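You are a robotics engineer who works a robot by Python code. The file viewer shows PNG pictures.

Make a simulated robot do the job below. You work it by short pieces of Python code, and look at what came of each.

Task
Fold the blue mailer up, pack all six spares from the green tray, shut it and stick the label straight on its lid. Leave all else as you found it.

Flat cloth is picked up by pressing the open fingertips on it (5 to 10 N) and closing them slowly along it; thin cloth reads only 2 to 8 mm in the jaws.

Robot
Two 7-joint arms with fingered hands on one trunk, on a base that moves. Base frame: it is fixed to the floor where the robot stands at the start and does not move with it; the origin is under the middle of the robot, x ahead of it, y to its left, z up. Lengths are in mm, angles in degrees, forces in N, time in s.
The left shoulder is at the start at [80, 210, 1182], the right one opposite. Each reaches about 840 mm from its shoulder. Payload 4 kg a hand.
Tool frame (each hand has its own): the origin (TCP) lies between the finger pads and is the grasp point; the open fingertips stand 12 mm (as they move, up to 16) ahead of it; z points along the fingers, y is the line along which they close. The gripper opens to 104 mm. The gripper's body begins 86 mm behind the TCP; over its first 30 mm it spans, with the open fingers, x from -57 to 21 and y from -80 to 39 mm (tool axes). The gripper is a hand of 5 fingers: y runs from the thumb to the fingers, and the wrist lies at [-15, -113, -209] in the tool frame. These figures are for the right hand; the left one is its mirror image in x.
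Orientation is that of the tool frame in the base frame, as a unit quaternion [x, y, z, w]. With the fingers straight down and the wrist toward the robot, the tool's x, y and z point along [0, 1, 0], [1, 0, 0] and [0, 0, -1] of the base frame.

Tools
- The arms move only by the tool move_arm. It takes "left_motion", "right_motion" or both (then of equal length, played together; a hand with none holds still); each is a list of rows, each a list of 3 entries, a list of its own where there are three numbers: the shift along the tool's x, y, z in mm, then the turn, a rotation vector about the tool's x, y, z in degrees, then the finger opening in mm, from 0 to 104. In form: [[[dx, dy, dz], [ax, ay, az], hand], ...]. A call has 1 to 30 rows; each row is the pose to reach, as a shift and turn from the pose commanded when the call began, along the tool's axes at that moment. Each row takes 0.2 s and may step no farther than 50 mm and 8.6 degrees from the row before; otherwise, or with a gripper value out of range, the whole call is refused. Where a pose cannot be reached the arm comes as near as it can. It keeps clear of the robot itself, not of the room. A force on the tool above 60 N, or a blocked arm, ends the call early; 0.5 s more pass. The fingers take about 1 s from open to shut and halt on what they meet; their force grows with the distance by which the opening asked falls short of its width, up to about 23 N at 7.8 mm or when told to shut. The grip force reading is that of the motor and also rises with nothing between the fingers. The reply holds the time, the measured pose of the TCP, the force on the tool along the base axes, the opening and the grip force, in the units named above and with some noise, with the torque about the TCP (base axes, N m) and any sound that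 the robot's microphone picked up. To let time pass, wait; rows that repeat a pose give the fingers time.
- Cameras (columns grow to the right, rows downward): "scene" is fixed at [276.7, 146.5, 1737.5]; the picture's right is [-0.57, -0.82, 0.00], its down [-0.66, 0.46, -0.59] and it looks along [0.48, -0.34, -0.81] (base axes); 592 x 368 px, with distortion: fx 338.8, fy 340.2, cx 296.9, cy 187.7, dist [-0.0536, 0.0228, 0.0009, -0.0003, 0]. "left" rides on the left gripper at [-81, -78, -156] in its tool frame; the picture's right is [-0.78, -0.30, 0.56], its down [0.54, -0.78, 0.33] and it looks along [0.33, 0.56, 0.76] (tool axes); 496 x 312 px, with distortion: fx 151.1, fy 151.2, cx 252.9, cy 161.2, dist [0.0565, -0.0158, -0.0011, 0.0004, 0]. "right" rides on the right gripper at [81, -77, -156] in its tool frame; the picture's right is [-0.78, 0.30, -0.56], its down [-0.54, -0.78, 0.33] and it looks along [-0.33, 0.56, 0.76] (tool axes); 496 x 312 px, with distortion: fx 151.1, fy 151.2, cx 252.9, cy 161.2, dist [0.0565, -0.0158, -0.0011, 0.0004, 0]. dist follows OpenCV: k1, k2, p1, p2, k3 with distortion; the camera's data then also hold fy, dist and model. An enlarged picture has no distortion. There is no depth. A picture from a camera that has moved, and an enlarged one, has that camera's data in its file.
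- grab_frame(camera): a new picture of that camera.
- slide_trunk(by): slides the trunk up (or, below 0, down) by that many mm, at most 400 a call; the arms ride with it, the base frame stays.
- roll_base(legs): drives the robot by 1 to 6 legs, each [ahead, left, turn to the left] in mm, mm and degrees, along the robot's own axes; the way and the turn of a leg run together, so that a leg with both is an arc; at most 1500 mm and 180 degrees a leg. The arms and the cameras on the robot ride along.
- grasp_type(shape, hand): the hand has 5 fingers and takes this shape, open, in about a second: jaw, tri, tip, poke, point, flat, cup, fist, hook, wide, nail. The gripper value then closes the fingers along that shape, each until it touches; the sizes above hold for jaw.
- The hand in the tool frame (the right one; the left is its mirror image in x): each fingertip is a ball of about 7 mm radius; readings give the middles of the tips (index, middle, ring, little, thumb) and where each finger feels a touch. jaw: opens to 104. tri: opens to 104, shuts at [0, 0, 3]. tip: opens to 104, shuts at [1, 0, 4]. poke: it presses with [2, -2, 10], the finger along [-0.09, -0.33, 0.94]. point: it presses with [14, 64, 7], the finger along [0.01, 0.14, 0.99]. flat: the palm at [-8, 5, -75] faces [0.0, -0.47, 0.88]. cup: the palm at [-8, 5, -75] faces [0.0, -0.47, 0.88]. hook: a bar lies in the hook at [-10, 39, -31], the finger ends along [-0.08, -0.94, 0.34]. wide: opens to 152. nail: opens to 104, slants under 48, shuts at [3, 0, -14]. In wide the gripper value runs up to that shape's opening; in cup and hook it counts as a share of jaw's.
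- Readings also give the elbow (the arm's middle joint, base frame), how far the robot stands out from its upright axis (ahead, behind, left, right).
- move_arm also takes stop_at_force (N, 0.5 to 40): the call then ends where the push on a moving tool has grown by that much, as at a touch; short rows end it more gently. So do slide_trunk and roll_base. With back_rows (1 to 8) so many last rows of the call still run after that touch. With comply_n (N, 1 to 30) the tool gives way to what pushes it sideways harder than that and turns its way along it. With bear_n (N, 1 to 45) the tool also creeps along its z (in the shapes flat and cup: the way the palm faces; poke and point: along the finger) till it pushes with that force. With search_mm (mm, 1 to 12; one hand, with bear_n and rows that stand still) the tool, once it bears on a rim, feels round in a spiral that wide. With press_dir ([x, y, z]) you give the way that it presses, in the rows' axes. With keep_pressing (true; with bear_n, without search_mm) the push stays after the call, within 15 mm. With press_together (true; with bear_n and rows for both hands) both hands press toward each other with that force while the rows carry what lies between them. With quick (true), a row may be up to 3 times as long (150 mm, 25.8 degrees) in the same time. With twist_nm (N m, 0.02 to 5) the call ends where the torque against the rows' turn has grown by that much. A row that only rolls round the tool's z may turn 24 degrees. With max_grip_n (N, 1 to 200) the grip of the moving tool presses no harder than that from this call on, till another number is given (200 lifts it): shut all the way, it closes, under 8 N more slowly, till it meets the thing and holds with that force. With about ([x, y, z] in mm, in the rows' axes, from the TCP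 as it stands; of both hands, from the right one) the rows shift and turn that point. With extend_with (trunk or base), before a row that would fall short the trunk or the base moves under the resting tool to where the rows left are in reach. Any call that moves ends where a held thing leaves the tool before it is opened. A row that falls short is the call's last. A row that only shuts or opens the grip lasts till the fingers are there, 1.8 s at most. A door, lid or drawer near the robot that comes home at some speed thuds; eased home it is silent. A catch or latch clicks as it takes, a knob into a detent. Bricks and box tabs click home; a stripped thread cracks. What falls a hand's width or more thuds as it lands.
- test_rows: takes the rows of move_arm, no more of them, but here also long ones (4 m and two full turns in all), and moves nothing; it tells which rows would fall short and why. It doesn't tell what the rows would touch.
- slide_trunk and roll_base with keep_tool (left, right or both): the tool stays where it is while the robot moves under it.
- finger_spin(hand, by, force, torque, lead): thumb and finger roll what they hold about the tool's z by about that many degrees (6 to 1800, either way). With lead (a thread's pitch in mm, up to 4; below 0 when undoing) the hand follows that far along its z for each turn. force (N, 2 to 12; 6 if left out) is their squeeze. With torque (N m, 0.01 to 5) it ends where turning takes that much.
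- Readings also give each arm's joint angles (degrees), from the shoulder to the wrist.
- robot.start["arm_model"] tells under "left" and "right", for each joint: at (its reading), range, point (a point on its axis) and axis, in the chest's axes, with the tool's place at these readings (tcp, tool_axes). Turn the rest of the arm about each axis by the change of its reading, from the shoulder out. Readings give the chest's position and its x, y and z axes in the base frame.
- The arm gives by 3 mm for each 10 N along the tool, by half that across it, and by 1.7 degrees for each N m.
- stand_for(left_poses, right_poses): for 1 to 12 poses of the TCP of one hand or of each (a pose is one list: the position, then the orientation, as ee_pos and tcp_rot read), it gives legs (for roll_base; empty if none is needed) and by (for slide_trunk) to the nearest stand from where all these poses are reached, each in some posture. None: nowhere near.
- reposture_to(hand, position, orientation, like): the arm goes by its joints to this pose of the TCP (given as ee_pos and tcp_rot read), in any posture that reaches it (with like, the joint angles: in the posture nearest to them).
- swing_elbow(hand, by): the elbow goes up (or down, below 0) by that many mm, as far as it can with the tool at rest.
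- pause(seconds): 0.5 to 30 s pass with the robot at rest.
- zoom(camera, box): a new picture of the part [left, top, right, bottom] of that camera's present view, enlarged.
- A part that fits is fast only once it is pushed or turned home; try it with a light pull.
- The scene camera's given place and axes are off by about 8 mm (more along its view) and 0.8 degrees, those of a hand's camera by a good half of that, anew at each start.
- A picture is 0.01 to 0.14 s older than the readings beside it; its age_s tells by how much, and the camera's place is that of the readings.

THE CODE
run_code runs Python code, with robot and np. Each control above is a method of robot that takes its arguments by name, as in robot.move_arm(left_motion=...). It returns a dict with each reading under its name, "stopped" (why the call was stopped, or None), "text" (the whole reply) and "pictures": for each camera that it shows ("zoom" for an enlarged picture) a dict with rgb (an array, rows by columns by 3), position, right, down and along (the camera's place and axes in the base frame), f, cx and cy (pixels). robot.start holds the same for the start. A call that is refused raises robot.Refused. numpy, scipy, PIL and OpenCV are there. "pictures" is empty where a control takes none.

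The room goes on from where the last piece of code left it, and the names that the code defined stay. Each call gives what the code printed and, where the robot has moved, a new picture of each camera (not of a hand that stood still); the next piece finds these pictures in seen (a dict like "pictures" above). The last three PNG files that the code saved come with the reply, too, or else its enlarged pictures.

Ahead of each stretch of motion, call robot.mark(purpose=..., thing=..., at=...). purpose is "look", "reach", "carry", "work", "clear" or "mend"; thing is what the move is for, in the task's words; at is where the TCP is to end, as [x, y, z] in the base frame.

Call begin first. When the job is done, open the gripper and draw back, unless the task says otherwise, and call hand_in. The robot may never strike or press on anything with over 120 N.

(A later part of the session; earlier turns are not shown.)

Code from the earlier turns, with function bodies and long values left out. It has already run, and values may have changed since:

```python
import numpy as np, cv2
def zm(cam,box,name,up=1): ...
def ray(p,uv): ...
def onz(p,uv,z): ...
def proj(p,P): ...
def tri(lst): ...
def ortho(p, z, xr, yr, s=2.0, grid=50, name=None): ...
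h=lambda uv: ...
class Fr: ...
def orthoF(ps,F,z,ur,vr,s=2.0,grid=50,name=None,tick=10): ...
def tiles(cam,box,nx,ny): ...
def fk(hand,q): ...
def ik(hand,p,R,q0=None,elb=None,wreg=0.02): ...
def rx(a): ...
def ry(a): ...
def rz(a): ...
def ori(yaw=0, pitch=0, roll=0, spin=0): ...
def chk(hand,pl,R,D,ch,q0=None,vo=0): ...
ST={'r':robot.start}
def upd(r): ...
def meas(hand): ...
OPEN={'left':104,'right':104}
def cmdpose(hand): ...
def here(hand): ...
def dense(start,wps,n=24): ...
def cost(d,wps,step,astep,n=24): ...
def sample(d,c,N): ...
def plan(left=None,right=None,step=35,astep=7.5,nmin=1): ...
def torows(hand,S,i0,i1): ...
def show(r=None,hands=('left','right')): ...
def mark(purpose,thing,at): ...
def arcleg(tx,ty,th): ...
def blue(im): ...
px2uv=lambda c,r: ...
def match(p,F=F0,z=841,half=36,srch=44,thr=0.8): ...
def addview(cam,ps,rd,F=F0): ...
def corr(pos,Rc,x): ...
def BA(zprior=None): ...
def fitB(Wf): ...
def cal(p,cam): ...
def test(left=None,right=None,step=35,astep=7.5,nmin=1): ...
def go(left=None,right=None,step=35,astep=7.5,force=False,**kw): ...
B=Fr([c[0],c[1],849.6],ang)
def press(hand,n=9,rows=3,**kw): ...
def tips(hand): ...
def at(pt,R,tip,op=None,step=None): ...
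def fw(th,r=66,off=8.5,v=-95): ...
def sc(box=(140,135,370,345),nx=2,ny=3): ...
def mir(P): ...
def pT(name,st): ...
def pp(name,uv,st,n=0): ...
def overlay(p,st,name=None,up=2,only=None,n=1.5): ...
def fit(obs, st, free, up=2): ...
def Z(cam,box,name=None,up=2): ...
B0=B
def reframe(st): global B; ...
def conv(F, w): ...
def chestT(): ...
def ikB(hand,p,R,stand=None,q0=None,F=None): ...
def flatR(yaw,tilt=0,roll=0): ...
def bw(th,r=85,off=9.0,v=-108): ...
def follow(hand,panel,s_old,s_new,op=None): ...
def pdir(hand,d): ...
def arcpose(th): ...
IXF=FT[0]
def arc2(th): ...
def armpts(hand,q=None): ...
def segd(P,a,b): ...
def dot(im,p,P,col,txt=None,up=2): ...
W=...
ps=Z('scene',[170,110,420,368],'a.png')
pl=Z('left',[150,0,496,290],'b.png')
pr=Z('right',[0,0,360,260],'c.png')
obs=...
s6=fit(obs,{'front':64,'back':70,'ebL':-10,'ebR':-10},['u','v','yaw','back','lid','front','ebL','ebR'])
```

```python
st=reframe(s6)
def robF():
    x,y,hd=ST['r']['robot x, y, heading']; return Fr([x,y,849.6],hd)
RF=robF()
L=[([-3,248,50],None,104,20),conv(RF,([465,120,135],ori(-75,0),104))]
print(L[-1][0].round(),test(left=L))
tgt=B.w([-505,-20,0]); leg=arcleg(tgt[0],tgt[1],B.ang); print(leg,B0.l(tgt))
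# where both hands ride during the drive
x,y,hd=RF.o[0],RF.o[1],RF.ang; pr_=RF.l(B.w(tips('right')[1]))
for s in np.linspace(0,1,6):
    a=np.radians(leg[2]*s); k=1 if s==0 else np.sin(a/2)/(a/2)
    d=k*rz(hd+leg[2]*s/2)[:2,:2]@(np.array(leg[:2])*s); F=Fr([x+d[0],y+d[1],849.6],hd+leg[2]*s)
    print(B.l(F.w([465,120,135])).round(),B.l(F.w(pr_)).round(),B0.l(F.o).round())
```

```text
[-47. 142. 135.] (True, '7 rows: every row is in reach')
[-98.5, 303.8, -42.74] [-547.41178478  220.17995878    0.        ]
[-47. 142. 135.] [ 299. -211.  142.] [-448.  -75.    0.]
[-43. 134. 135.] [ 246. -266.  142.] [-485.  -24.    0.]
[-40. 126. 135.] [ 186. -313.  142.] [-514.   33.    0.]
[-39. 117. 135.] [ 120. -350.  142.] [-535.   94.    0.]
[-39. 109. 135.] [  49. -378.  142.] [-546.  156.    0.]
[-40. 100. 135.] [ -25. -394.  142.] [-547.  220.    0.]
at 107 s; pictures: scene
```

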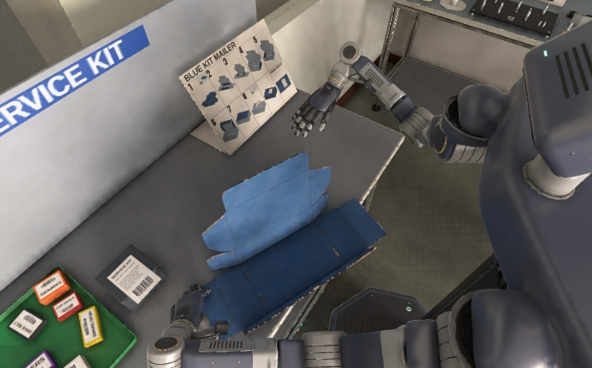

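```python
mark('reach','blue mailer base',[-40,100,135])
r=go(left=L,quiet=True)
r=upd(robot.grasp_type(shape='jaw',hand='right')); OPEN['right']=104
r=upd(robot.roll_base(legs=[leg])); show(); print(B.l(robF().o),robF().ang-B.ang,r['chest position'])
ps=Z('scene',[170,110,420,368]); pl=Z('left',[200,0,496,290]); pr=Z('right',[0,0,300,260])
overlay(ps,st,'a.png'); overlay(pl,st,'b.png'); overlay(pr,st,'c.png');
```

```text
t=112.8 stopped=None
 left: p=[-32.7, 93.7, 128.9] F=[0.2, 0.3, -0.6] gap=104.2 grip=0.0 q=[7, 36, -4, 95, 43, -115, -53] elb=[-259.0, 201.0, 127.0]
 right: p=[-76.8, -482.8, 107.2] F=[-0.4, -0.2, 0.3] gap=96.7 grip=0.2 q=[77, 53, -44, 69, 83, -105, -79] elb=[-377.0, -468.0, 189.0]
[-494.72677468  -29.48818021    0.        ] 0.4361150833247649 [94.5, -84.7, 1231.8]
at 113 s; pictures: scene, right, left, a.png, b.png, c.png
```

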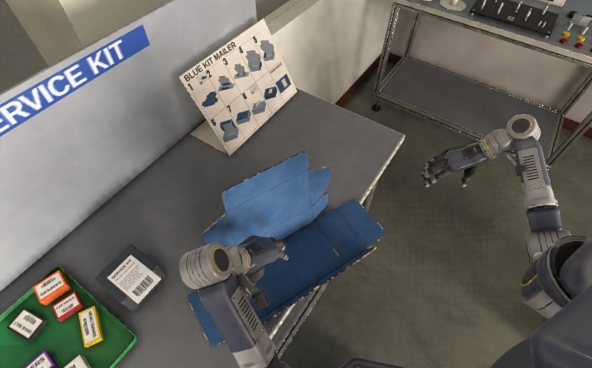

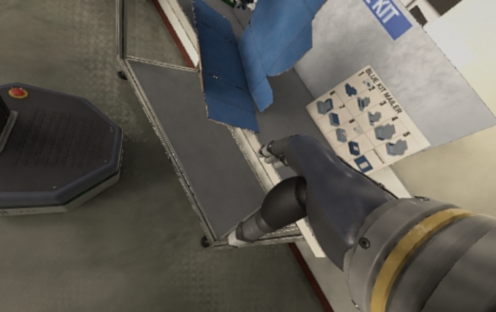

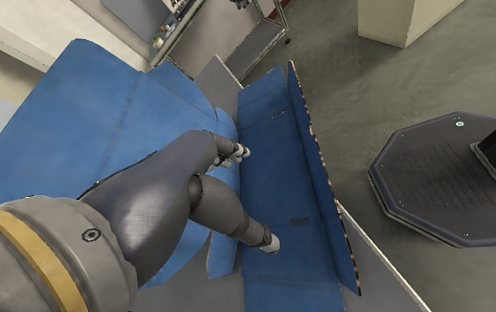

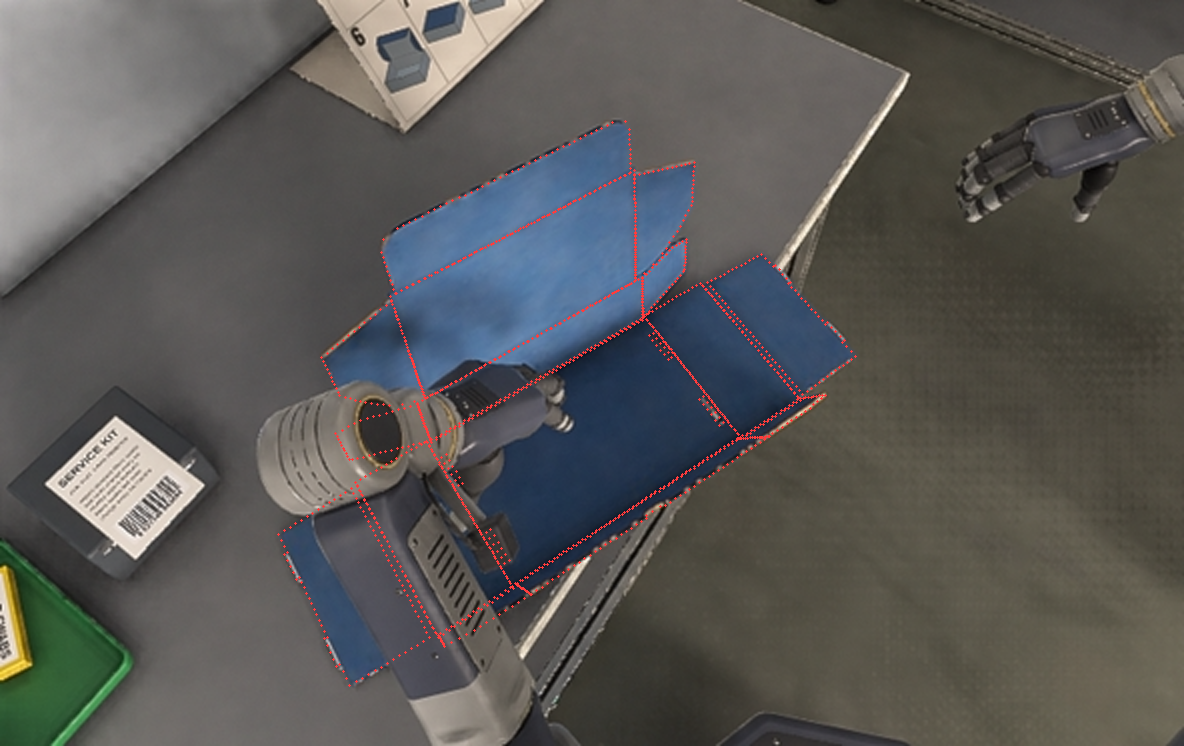

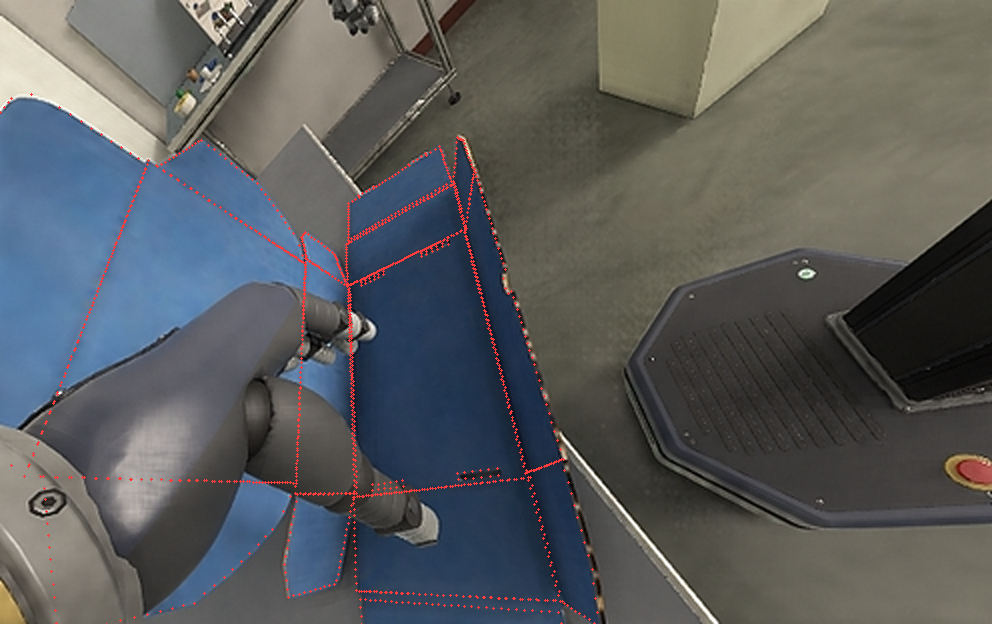

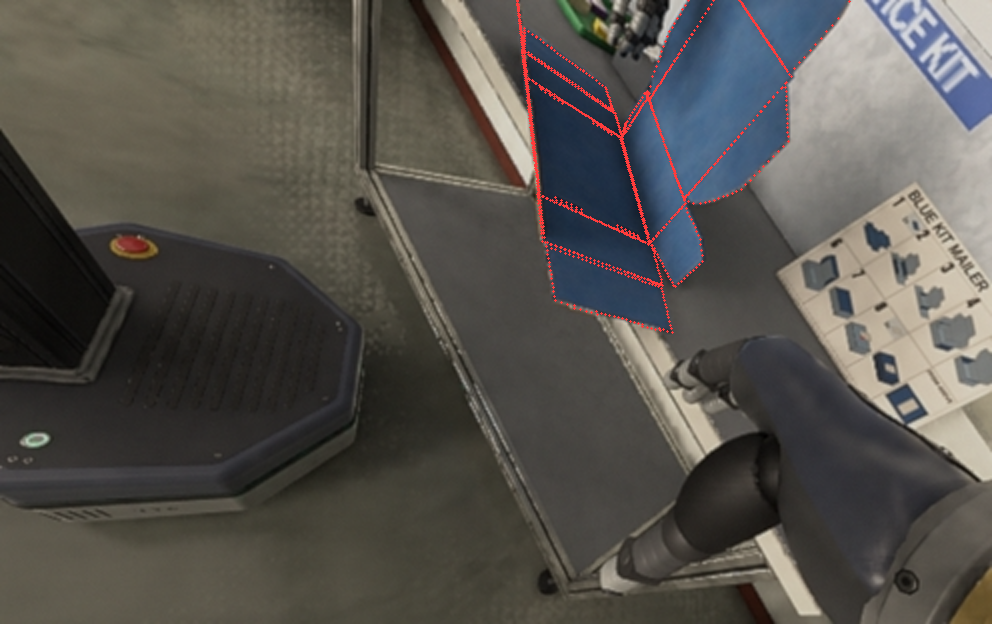

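```python
JS=np.array([[6,7,4],[-11,7,4],[-27,8,0],[-42,10,-12],[0,-8,3.]]); JO=np.array([[6,59,3],[-11,59,4],[-28,60,0],[-43,57,-19],[0,-60,2.]])
def jtips(op,hand='right'):
    t=JS+(JO-JS)*op/104
    return t*([1,1,1] if hand=='right' else [-1,1,1])
def touch(panel,uv,s,R,op=0,hand='right',ref=None,side=-1,rad=8.0,idx=(0,1,2,3,4),extra=0,step=None):
    # TCP such that the leading fingertip touches the panel's outer (side=-1) or inner (+1) face at flat point uv
    Rp,_=pT(panel,s); n=Rp[:,2]*side; P=pp(panel,uv,s,1.5*side)
    t=jtips(op,hand)@R.T; c=t[list(idx[:2])].mean(0) if ref is None else t[ref]
    lead=(t[list(idx)]@n).min()-rad
    p=P-(c-(c@n)*n)-n*(lead+extra)
    return (p,R,op) if step is None else (p,R,op,step)
Rh=ry(-8)@ori(-84,-0.5)
L=[([8,66,70],Rh,104),([14,62,22],Rh,104)]
def fwp(th,extra=0): return touch('front',(-81.3-np.interp(th,[64,145],[58,54]),-62),dict(front=th),ori(np.interp(th,[64,145],[32,24]),np.interp(th,[64,100,145],[48,42,26])),extra=extra)
Rr=[([-150,-290,110],ori(50,40),40),([-165,-130,55],ori(36,46),0),fwp(64,-14)]
W=[fwp(t) for t in range(64,145,10)]
print(test(L,Rr+W))
mark('reach','blue mailer front wall',Rr[-1][0])
r=go(L,Rr)
mark('work','blue mailer front wall',W[-1][0])
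r=press('left',24,rows=4,press_dir=pdir('left',[0,0,-1]))
r=go(right=W,step=12,hold=1); print(tips('right'))
ps=Z('scene',[170,150,420,368]); pl=Z('left',[200,0,496,290]); pr=Z('right',[100,0,400,312])
s_=dict(st,front=144)
overlay(ps,s_,'a.png'); overlay(pl,s_,'b.png'); overlay(pr,s_,'c.png');
```

```text
(True, '17 rows: every row is in reach')
t=119.3 stopped=None
 left: p=[14.4, 61.5, 23.9] F=[-0.9, 0.6, -0.2] gap=104.2 grip=0.0 q=[5, 30, -9, 80, 40, -94, -75] elb=[-288.0, 199.0, 111.0]
 right: p=[-152.8, -62.4, 32.2] F=[0.3, 0.1, -0.1] gap=0.0 grip=22.9 q=[74, -58, -19, 111, 69, -83, -123] elb=[-497.0, 12.0, 240.0]
  | left joints allow a turn about the tool's z of: [130.0, -260.0]
  | right joints allow a turn about the tool's z of: [20.0, -10.0]
t=120.6 stopped=None
 left: p=[14.9, 61.3, 12.3] F=[-2.0, 1.4, 17.7] gap=97.4 grip=0.1 q=[5, 29, -9, 79, 41, -91, -78] elb=[-296.0, 195.0, 109.0]
  | left_mean force: [-0.99, 0.96, 8.69]
  | left_still pressing with: 24
  | left_touch: [[-7.0, 57.5, 8.7], [7.0, 61.9, 10.9], -, -, [-1.9, -64.3, 6.8]]
  | right_mean force: [-0.21, 0.08, 0.16]
  | left joints allow a turn about the tool's z of: [130.0, -250.0]
t=123.3 stopped=None
 left: p=[14.8, 62.5, 11.2] F=[-1.1, 3.7, 22.7] gap=96.3 grip=0.1 q=[5, 29, -9, 78, 40, -91, -78] elb=[-292.0, 197.0, 110.0]
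 right: p=[-54.5, -62.1, 46.3] F=[-5.3, 1.4, 3.4] gap=0.0 grip=23.3 q=[82, -56, -57, 115, 19, -54, -83] elb=[-470.0, 10.0, 224.0]
  | left_still pressing with: 24
  | left_touch: [[-7.7, 59.2, 8.3], [7.1, 62.7, 10.1], -, -, [-0.4, -63.2, 8.1]]
  | right_touch: [-, -, [-30.7, -3.9, 4.8], -, -]
  | right joints allow a turn about the tool's z of: [30.0, -50.0]
[[ -51.7  -53.8   43.5]
 [ -48.4  -72.7   44.9]
 [ -45.2  -87.3   48. ]
 [ -37.4 -100.9   59.9]
 [ -53.9  -63.1   45.5]]
at 124 s; pictures: scene, right, left, a.png, b.png, c.png
```

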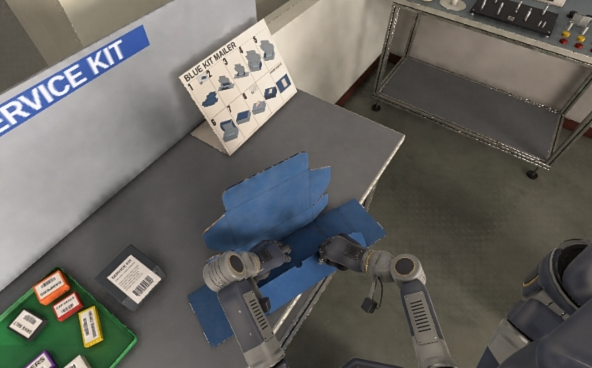

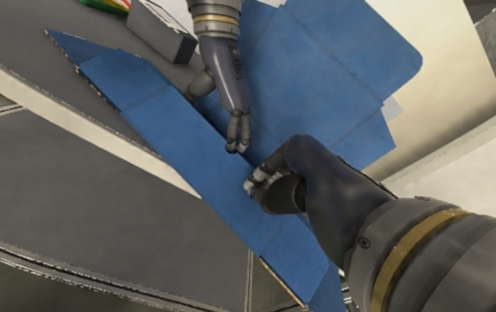

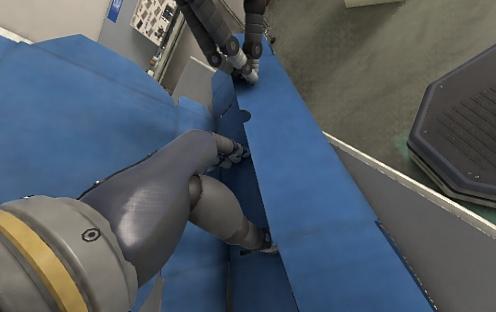

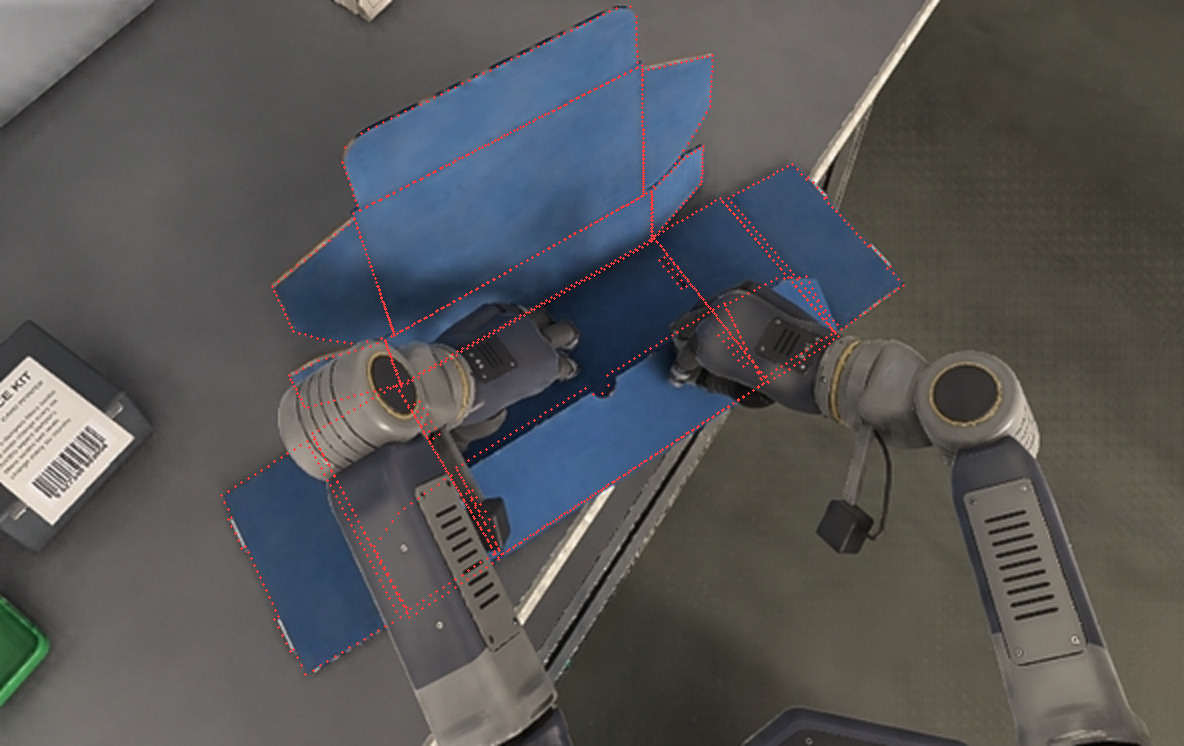

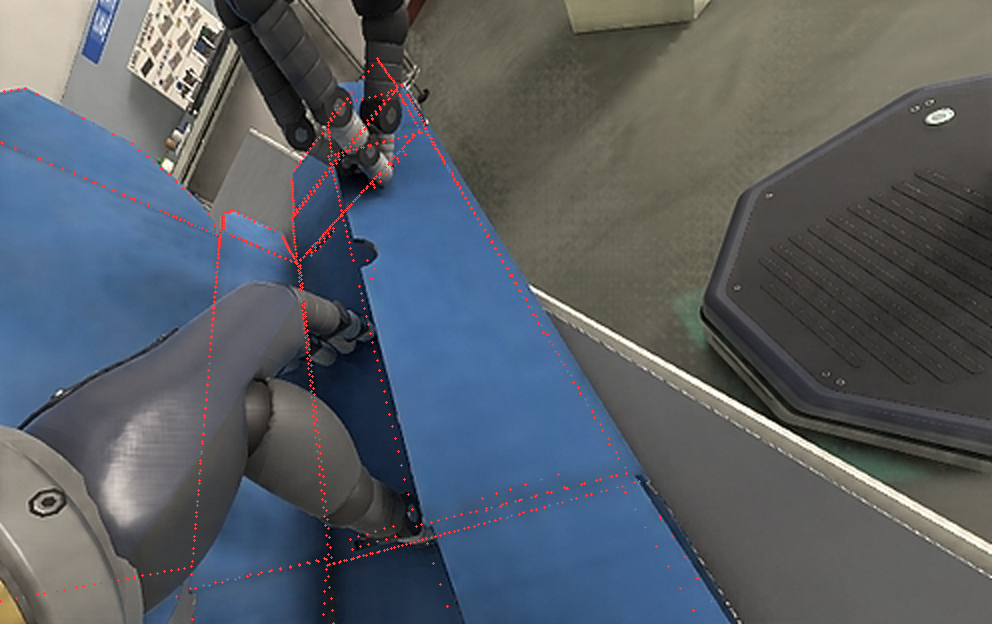

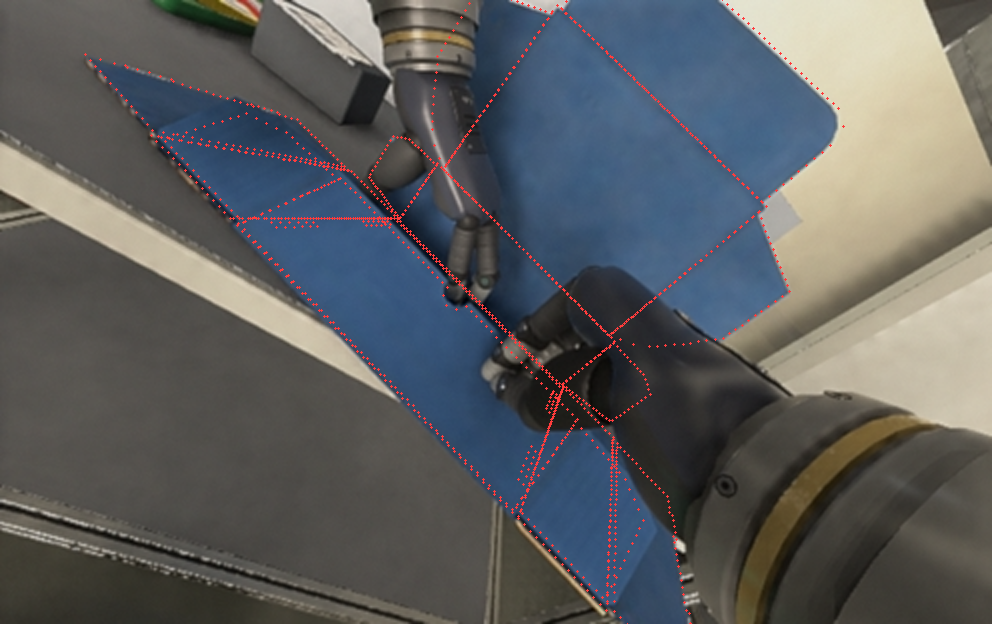

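```python
def fwb(th,extra=0): 
    w=touch('front',(-81.3-56,np.interp(th,[80,145],[-110,-62])),dict(front=th),ori(28,np.interp(th,[80,145],[26,26])),op=6,extra=extra); return w
def earF_(al,extra=0,sgn=-1):
    s=dict(front=np.interp(al,[-15,0,30,70,100,150],[82,82,94,92,85,68])); k='efR' if sgn<0 else 'efL'; s[k]=al
    R=ori(-sgn*np.interp(al,[0,90,150],[28,42,60]),np.interp(al,[0,90,150],[22,14,4]))
    return touch(k,(-81.3-50,sgn*(125+np.interp(al,[0,60,150],[42,54,56]))),s,R,op=6,hand='right' if sgn<0 else 'left',extra=extra)
W1=[fwb(t) for t in (128,112,96)]+[fwb(80,-10),earF_(-12,-12)]
W2=[earF_(a) for a in range(0,151,15)]
print(test(right=W1+W2)); print([w[0].round().tolist() for w in W1+W2])
mark('reach','blue mailer ear',W1[-1][0])
r=go(right=W1,step=18)
ps=Z('scene',[170,150,420,368]); pl=Z('left',[200,0,496,290]); pr=Z('right',[100,0,400,312])
s_=dict(st,front=82,efR=-8,efL=-8)
overlay(ps,s_,'a.png'); overlay(pl,s_,'b.png'); overlay(pr,s_,'c.png');
```

```text
(True, '11 rows: every row is in reach')
[[-70.0, -77.0, 54.0], [-88.0, -89.0, 59.0], [-108.0, -101.0, 59.0], [-138.0, -113.0, 50.0], [-152.0, -159.0, 43.0], [-126.0, -170.0, 47.0], [-99.0, -176.0, 51.0], [-73.0, -175.0, 51.0], [-60.0, -173.0, 51.0], [-49.0, -168.0, 51.0], [-42.0, -158.0, 52.0], [-39.0, -146.0, 55.0], [-39.0, -133.0, 60.0], [-45.0, -119.0, 64.0], [-54.0, -105.0, 67.0], [-67.0, -93.0, 67.0]]
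t=129.1 stopped=None
 left: p=[14.9, 62.0, 11.6] F=[-3.9, 4.2, 23.9] gap=92.9 grip=0.0 q=[5, 29, -8, 79, 41, -91, -78] elb=[-293.0, 196.0, 108.0]
 right: p=[-149.4, -160.0, 42.0] F=[0.2, 0.0, 0.0] gap=6.4 grip=0.1 q=[77, -47, -32, 129, 36, -80, -87] elb=[-481.0, -16.0, 190.0]
  | left_still pressing with: 24
  | left_touch: [-, [7.2, 61.3, 11.9], -, -, [-0.5, -64.7, 6.8]]
  | right joints allow a turn about the tool's z of: [30.0, -290.0]
at 130 s; pictures: scene, right, left, a.png, b.png, c.png
```

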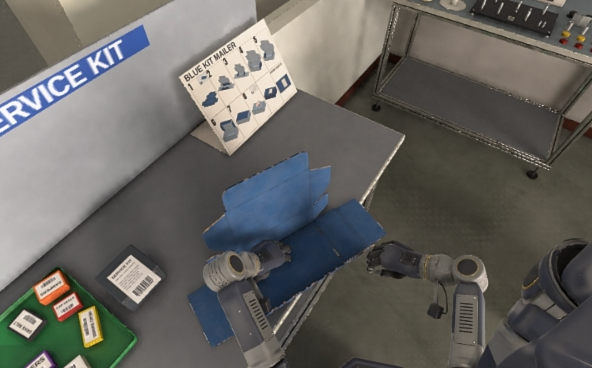

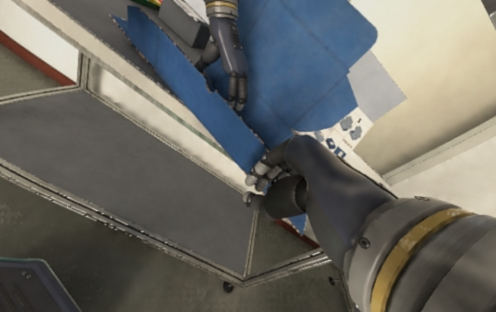

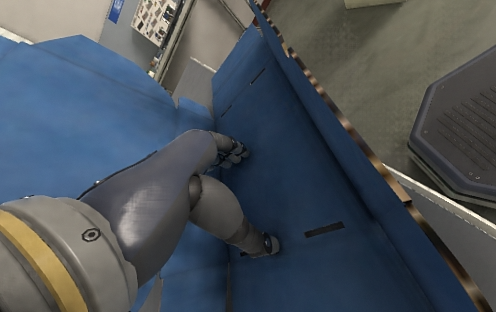

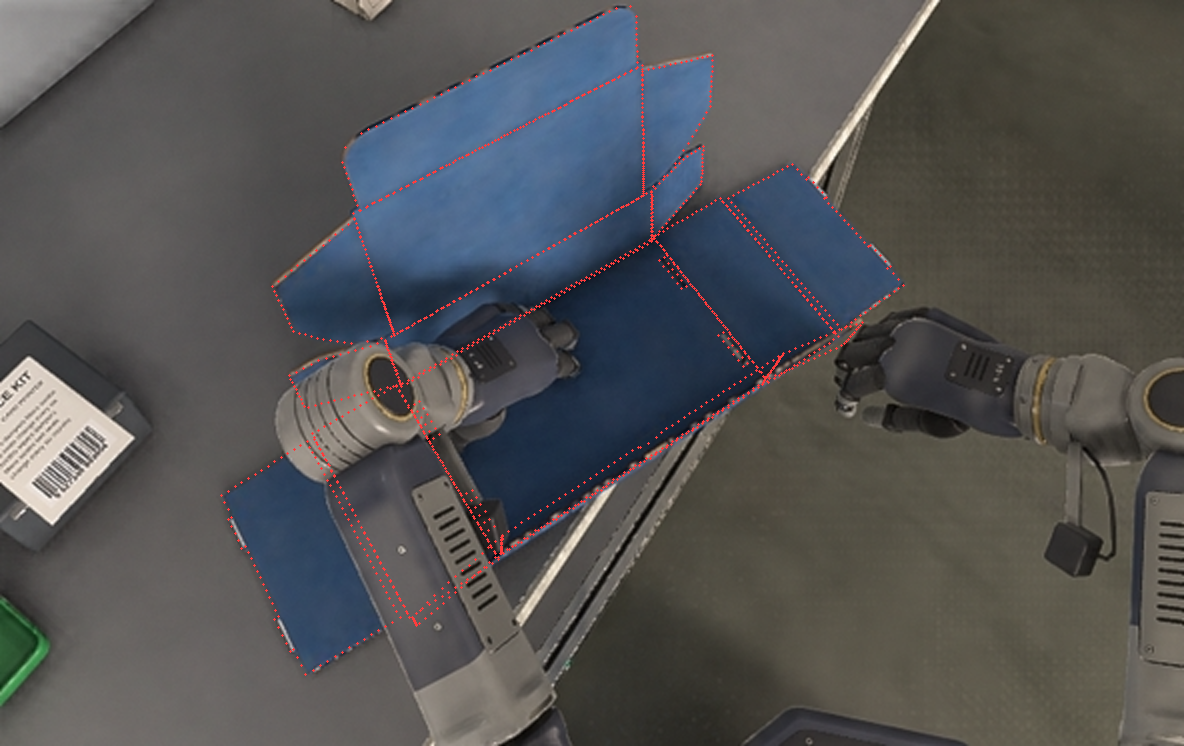

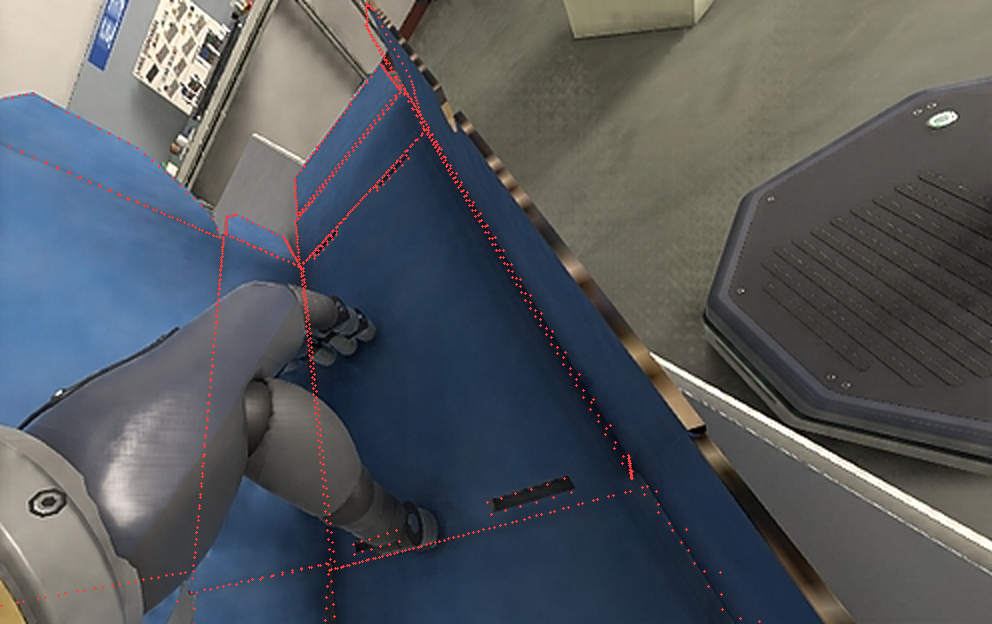

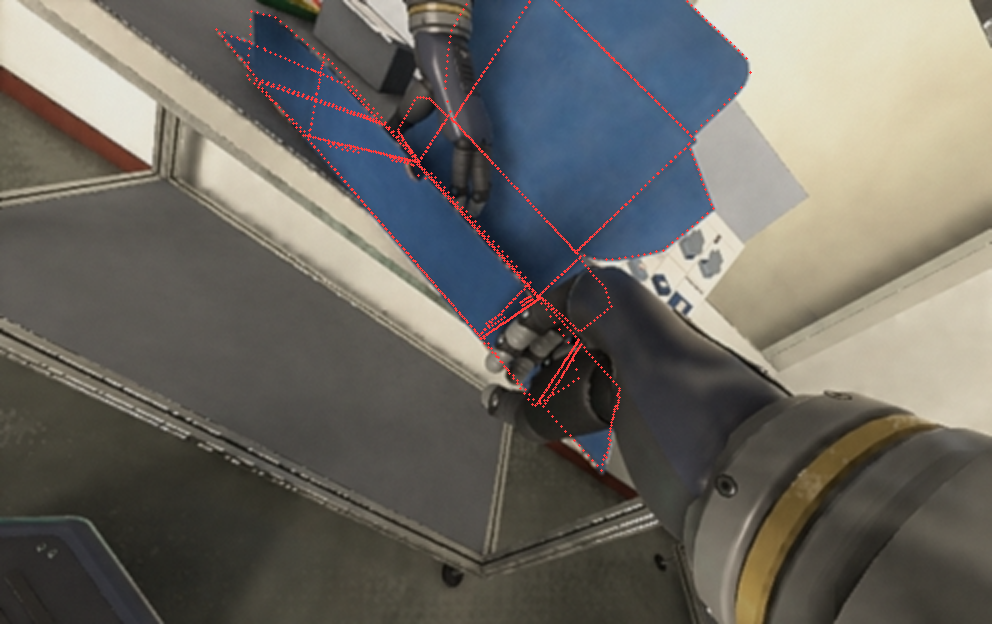

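```python
st.update(front=82,efL=-8)
def earF_(al,extra=0,sgn=-1):
    s=dict(front=np.interp(al,[-15,0,30,70,100,150],[82,82,94,92,85,70])); k='efR' if sgn<0 else 'efL'; s[k]=al
    R=ori(-sgn*np.interp(al,[0,90,150],[28,42,60]),np.interp(al,[0,90,150],[22,14,4]))
    return touch(k,(-81.3-np.interp(al,[60,150],[49,42]),sgn*(125+np.interp(al,[0,60,150],[42,54,56]))),s,R,op=6,hand='right' if sgn<0 else 'left',extra=extra)
W2=[earF_(a) for a in range(0,151,15)]
mark('work','blue mailer ear',W2[-1][0])
r=go(right=W2,step=13,hold=1); print(tips('right'))
ps=Z('scene',[240,190,400,310],'a.png'); pl=Z('left',[200,0,400,200],'b.png'); pr=Z('right',[150,60,400,280],'c.png')
```

```text
t=134.0 stopped=None
 left: p=[16.5, 61.2, 12.1] F=[-0.9, 5.6, 23.9] gap=90.7 grip=0.0 q=[5, 29, -8, 78, 41, -91, -78] elb=[-294.0, 195.0, 111.0]
 right: p=[-64.1, -94.7, 58.2] F=[-1.3, 0.4, 1.4] gap=5.8 grip=0.0 q=[51, 32, -72, 106, 52, -76, -25] elb=[-334.0, -370.0, 129.0]
  | left_still pressing with: 24
  | left_touch: [[-8.6, 57.6, 9.5], [5.4, 59.0, 12.0], -, -, [1.3, -65.5, 6.7]]
  | right_touch: [-, -, [-31.9, 20.8, 5.0], -, -]
  | right joints allow a turn about the tool's z of: [100.0, -170.0]
[[ -64.   -82.3   54.4]
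 [ -48.9  -90.4   55.4]
 [ -31.9  -96.7   58.2]
 [ -21.8 -104.8   70.7]
 [ -68.8 -104.2   53.8]]
at 135 s; pictures: scene, right, a.png, b.png, c.png
```

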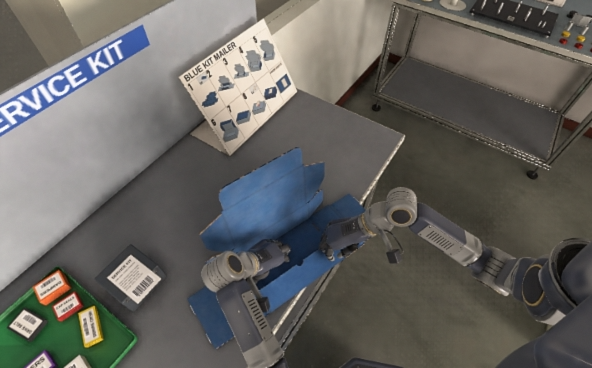

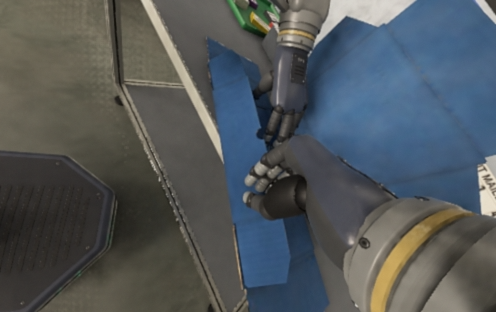

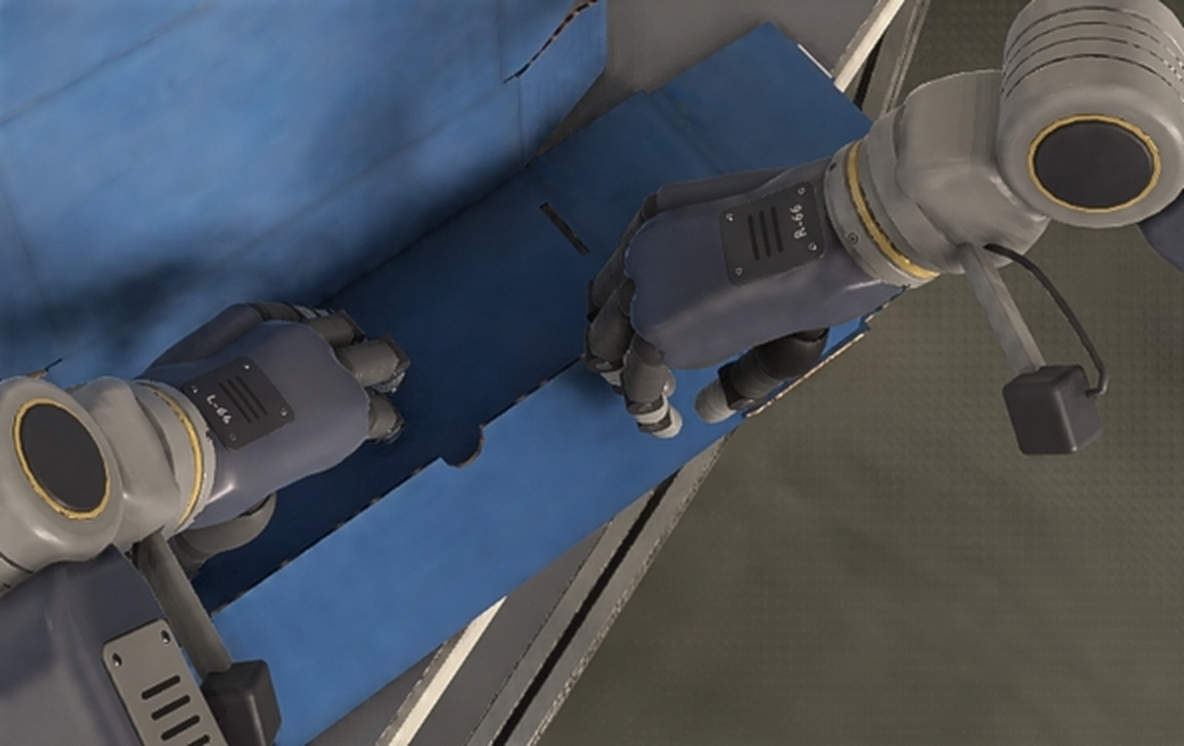

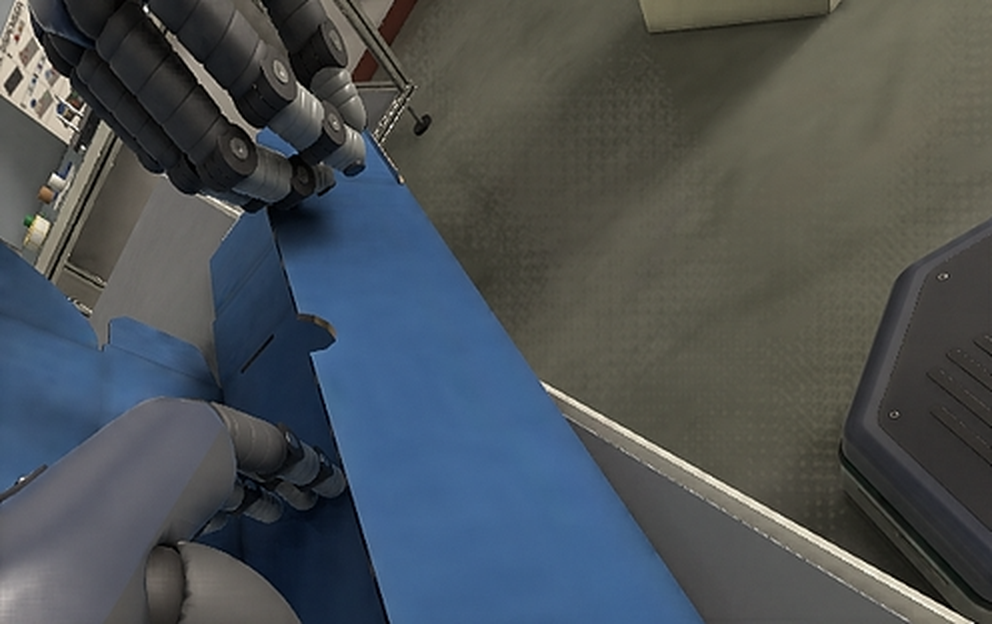

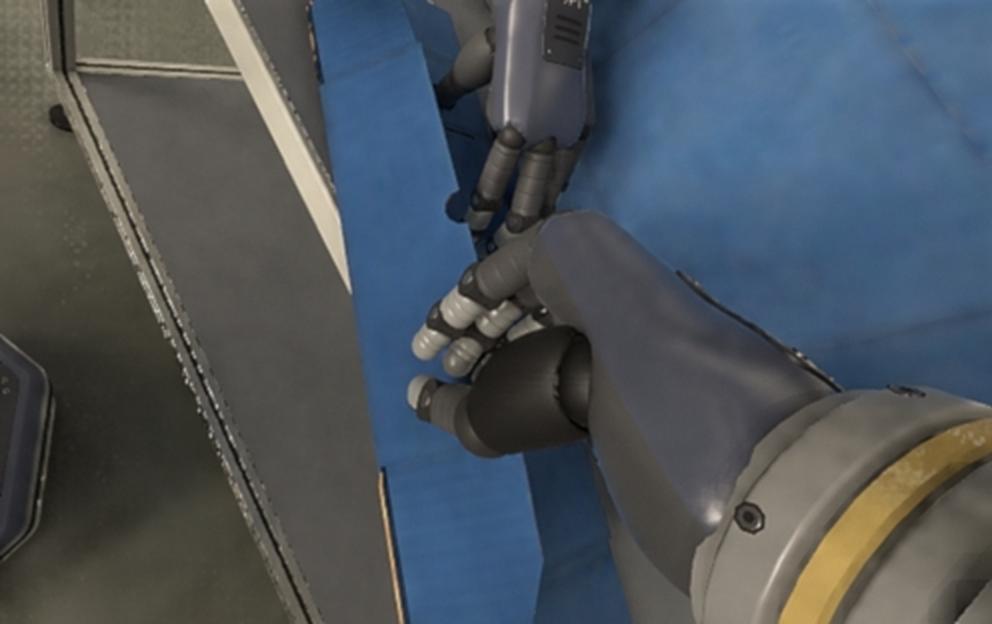

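```python
Re=ori(22,28)
THO=np.array([0,-59.2,2.])
W=[([-95,-105,68],ori(50,8),10,16),([-120,-125,92],ori(40,12),40,22),([-85,-160,125],ori(28,20),95),at([-122,-188,60],Re,THO,104),at([-118,-190,22],Re,THO,104,18)]
mark('mend','blue mailer ear',W[-1][0])
r=go(right=W); print(tips('right'))
ps=Z('scene',[170,120,420,368],'a.png'); pl=Z('left',[200,0,496,290],'b.png'); pr=Z('right',[100,0,400,312],'c.png')
overlay(ps,st,'a.png'); overlay(pl,st,'b.png'); overlay(pr,st,'c.png');
```

```text
t=138.3 stopped=None
 left: p=[16.8, 61.5, 12.1] F=[-0.1, 5.9, 24.2] gap=91.6 grip=0.0 q=[5, 29, -8, 78, 41, -91, -78] elb=[-292.0, 196.0, 111.0]
 right: p=[-70.2, -171.0, 52.5] F=[-0.7, 0.3, 0.5] gap=96.1 grip=0.1 q=[107, 42, -133, 121, 4, -28, 29] elb=[-492.0, -434.0, 166.0]
  | left_still pressing with: 24
  | left_touch: [[-8.3, 57.7, 9.5], -, -, -, [0.7, -64.5, 7.6]]
  | right joints allow a turn about the tool's z of: [0.0, -70.0]
[[ -23.2 -146.3   77.4]
 [ -16.1 -161.3   77.1]
 [ -10.9 -177.4   80.9]
 [ -18.1 -196.2   93. ]
 [-117.7 -189.8   22.8]]
at 140 s; pictures: scene, right, a.png, b.png, c.png
```

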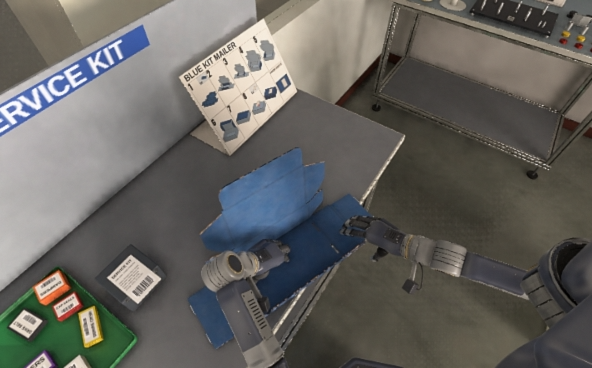

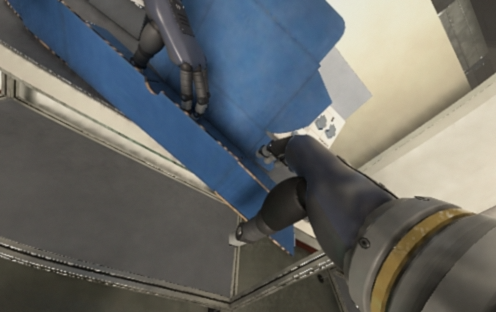

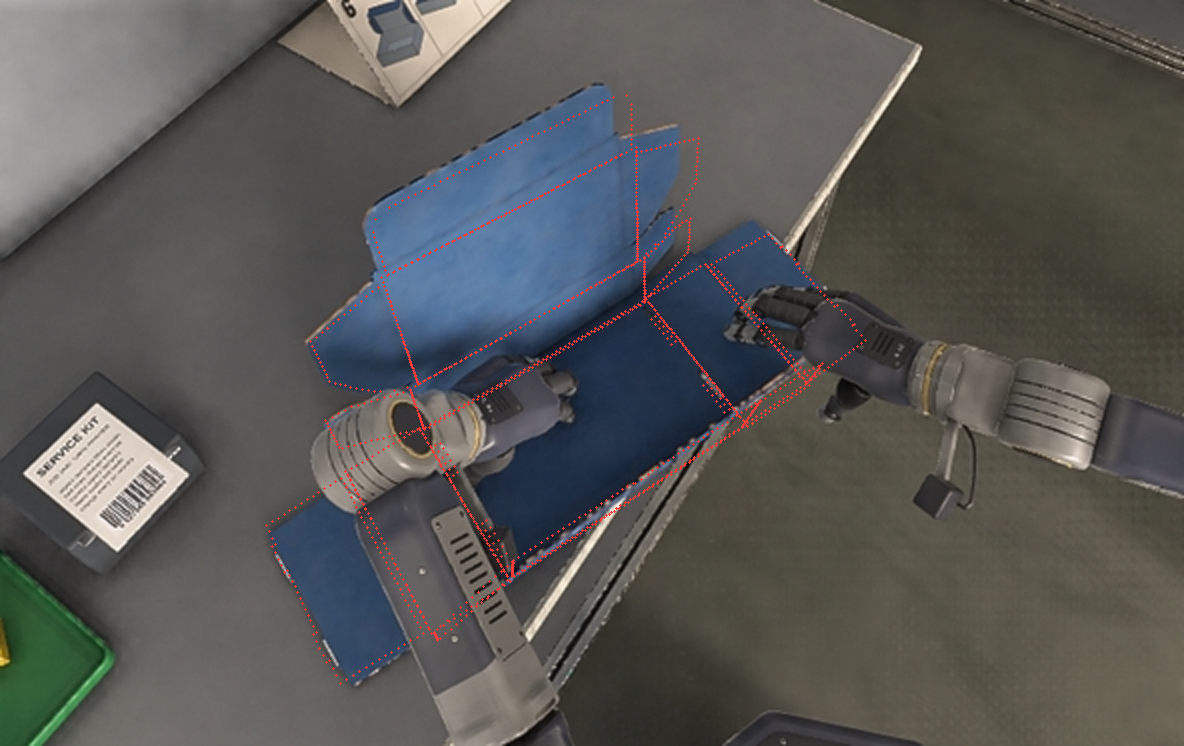

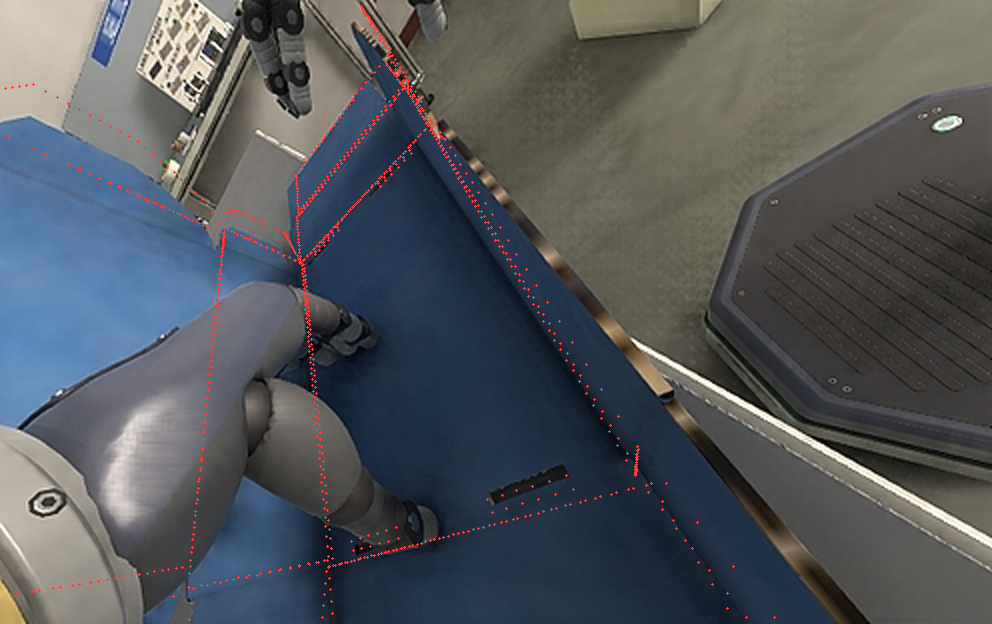

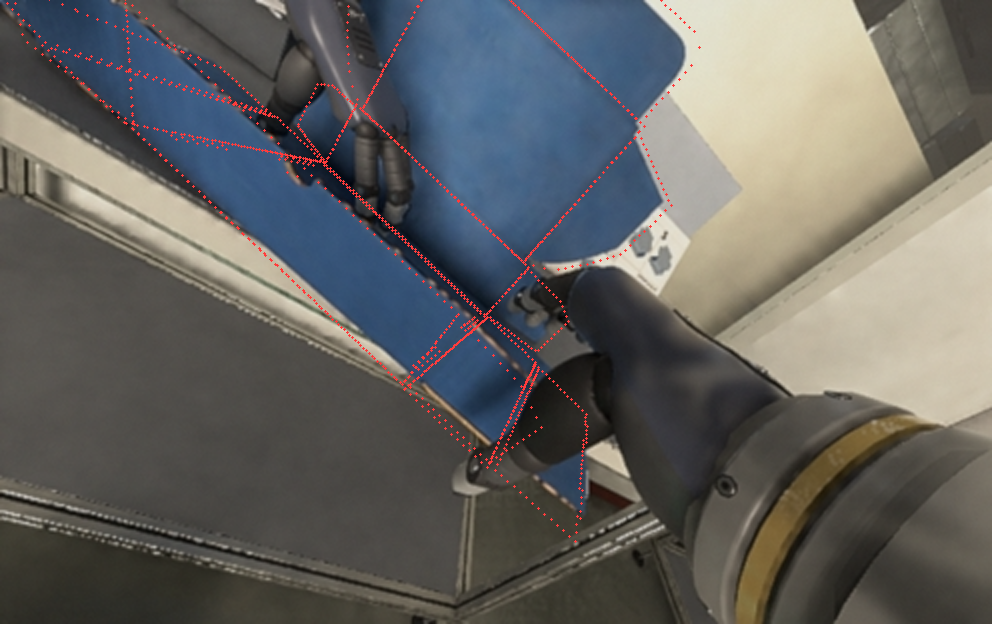

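```python
obs=[(ps,(751,221),'inR',(76,-282.7)),(ps,(678,126),'flR',(286,-183)),(ps,(616,135),'lid',(316,-117)),(ps,(374,276),'lid',(316,117)),(ps,(305,341),'flL',(286,183)),(ps,(272,528),'inL',(76,282.7)),(ps,(356,685),'inL',(-76,282.7)),(ps,(672,208),'ebR',(138.7,-202.5)),
(pl,(528,485),'base',(-43.2,121.7)),(pl,(668,396),'front',(-156.4,125)),(pl,(354,27),'efR',(-138.7,-202.5)),(pl,(289,190),'inR',(76,-282.7)),(pr,(411,385),'front',(-84,-125)),(pr,(584,514),'inR',(-76,-282.7))]
s7=fit(obs,dict(st,efR=-5),['u','v','yaw','back','front','efR','ebR'])
overlay(ps,s7,'a.png'); overlay(pl,s7,'b.png'); overlay(pr,s7,'c.png');
```

```text
{'u': 6.4, 'v': -0.9, 'yaw': 3.1, 'back': 83.6, 'front': 76.6, 'efR': -0.5, 'ebR': -20.5} res [1.8 1.  1.6 1.8 1.2 7.2 4.7 0.5 1.6 0.6 1.6 2.9 6.7 3.4]
at 140 s; pictures: a.png, b.png, c.png
```

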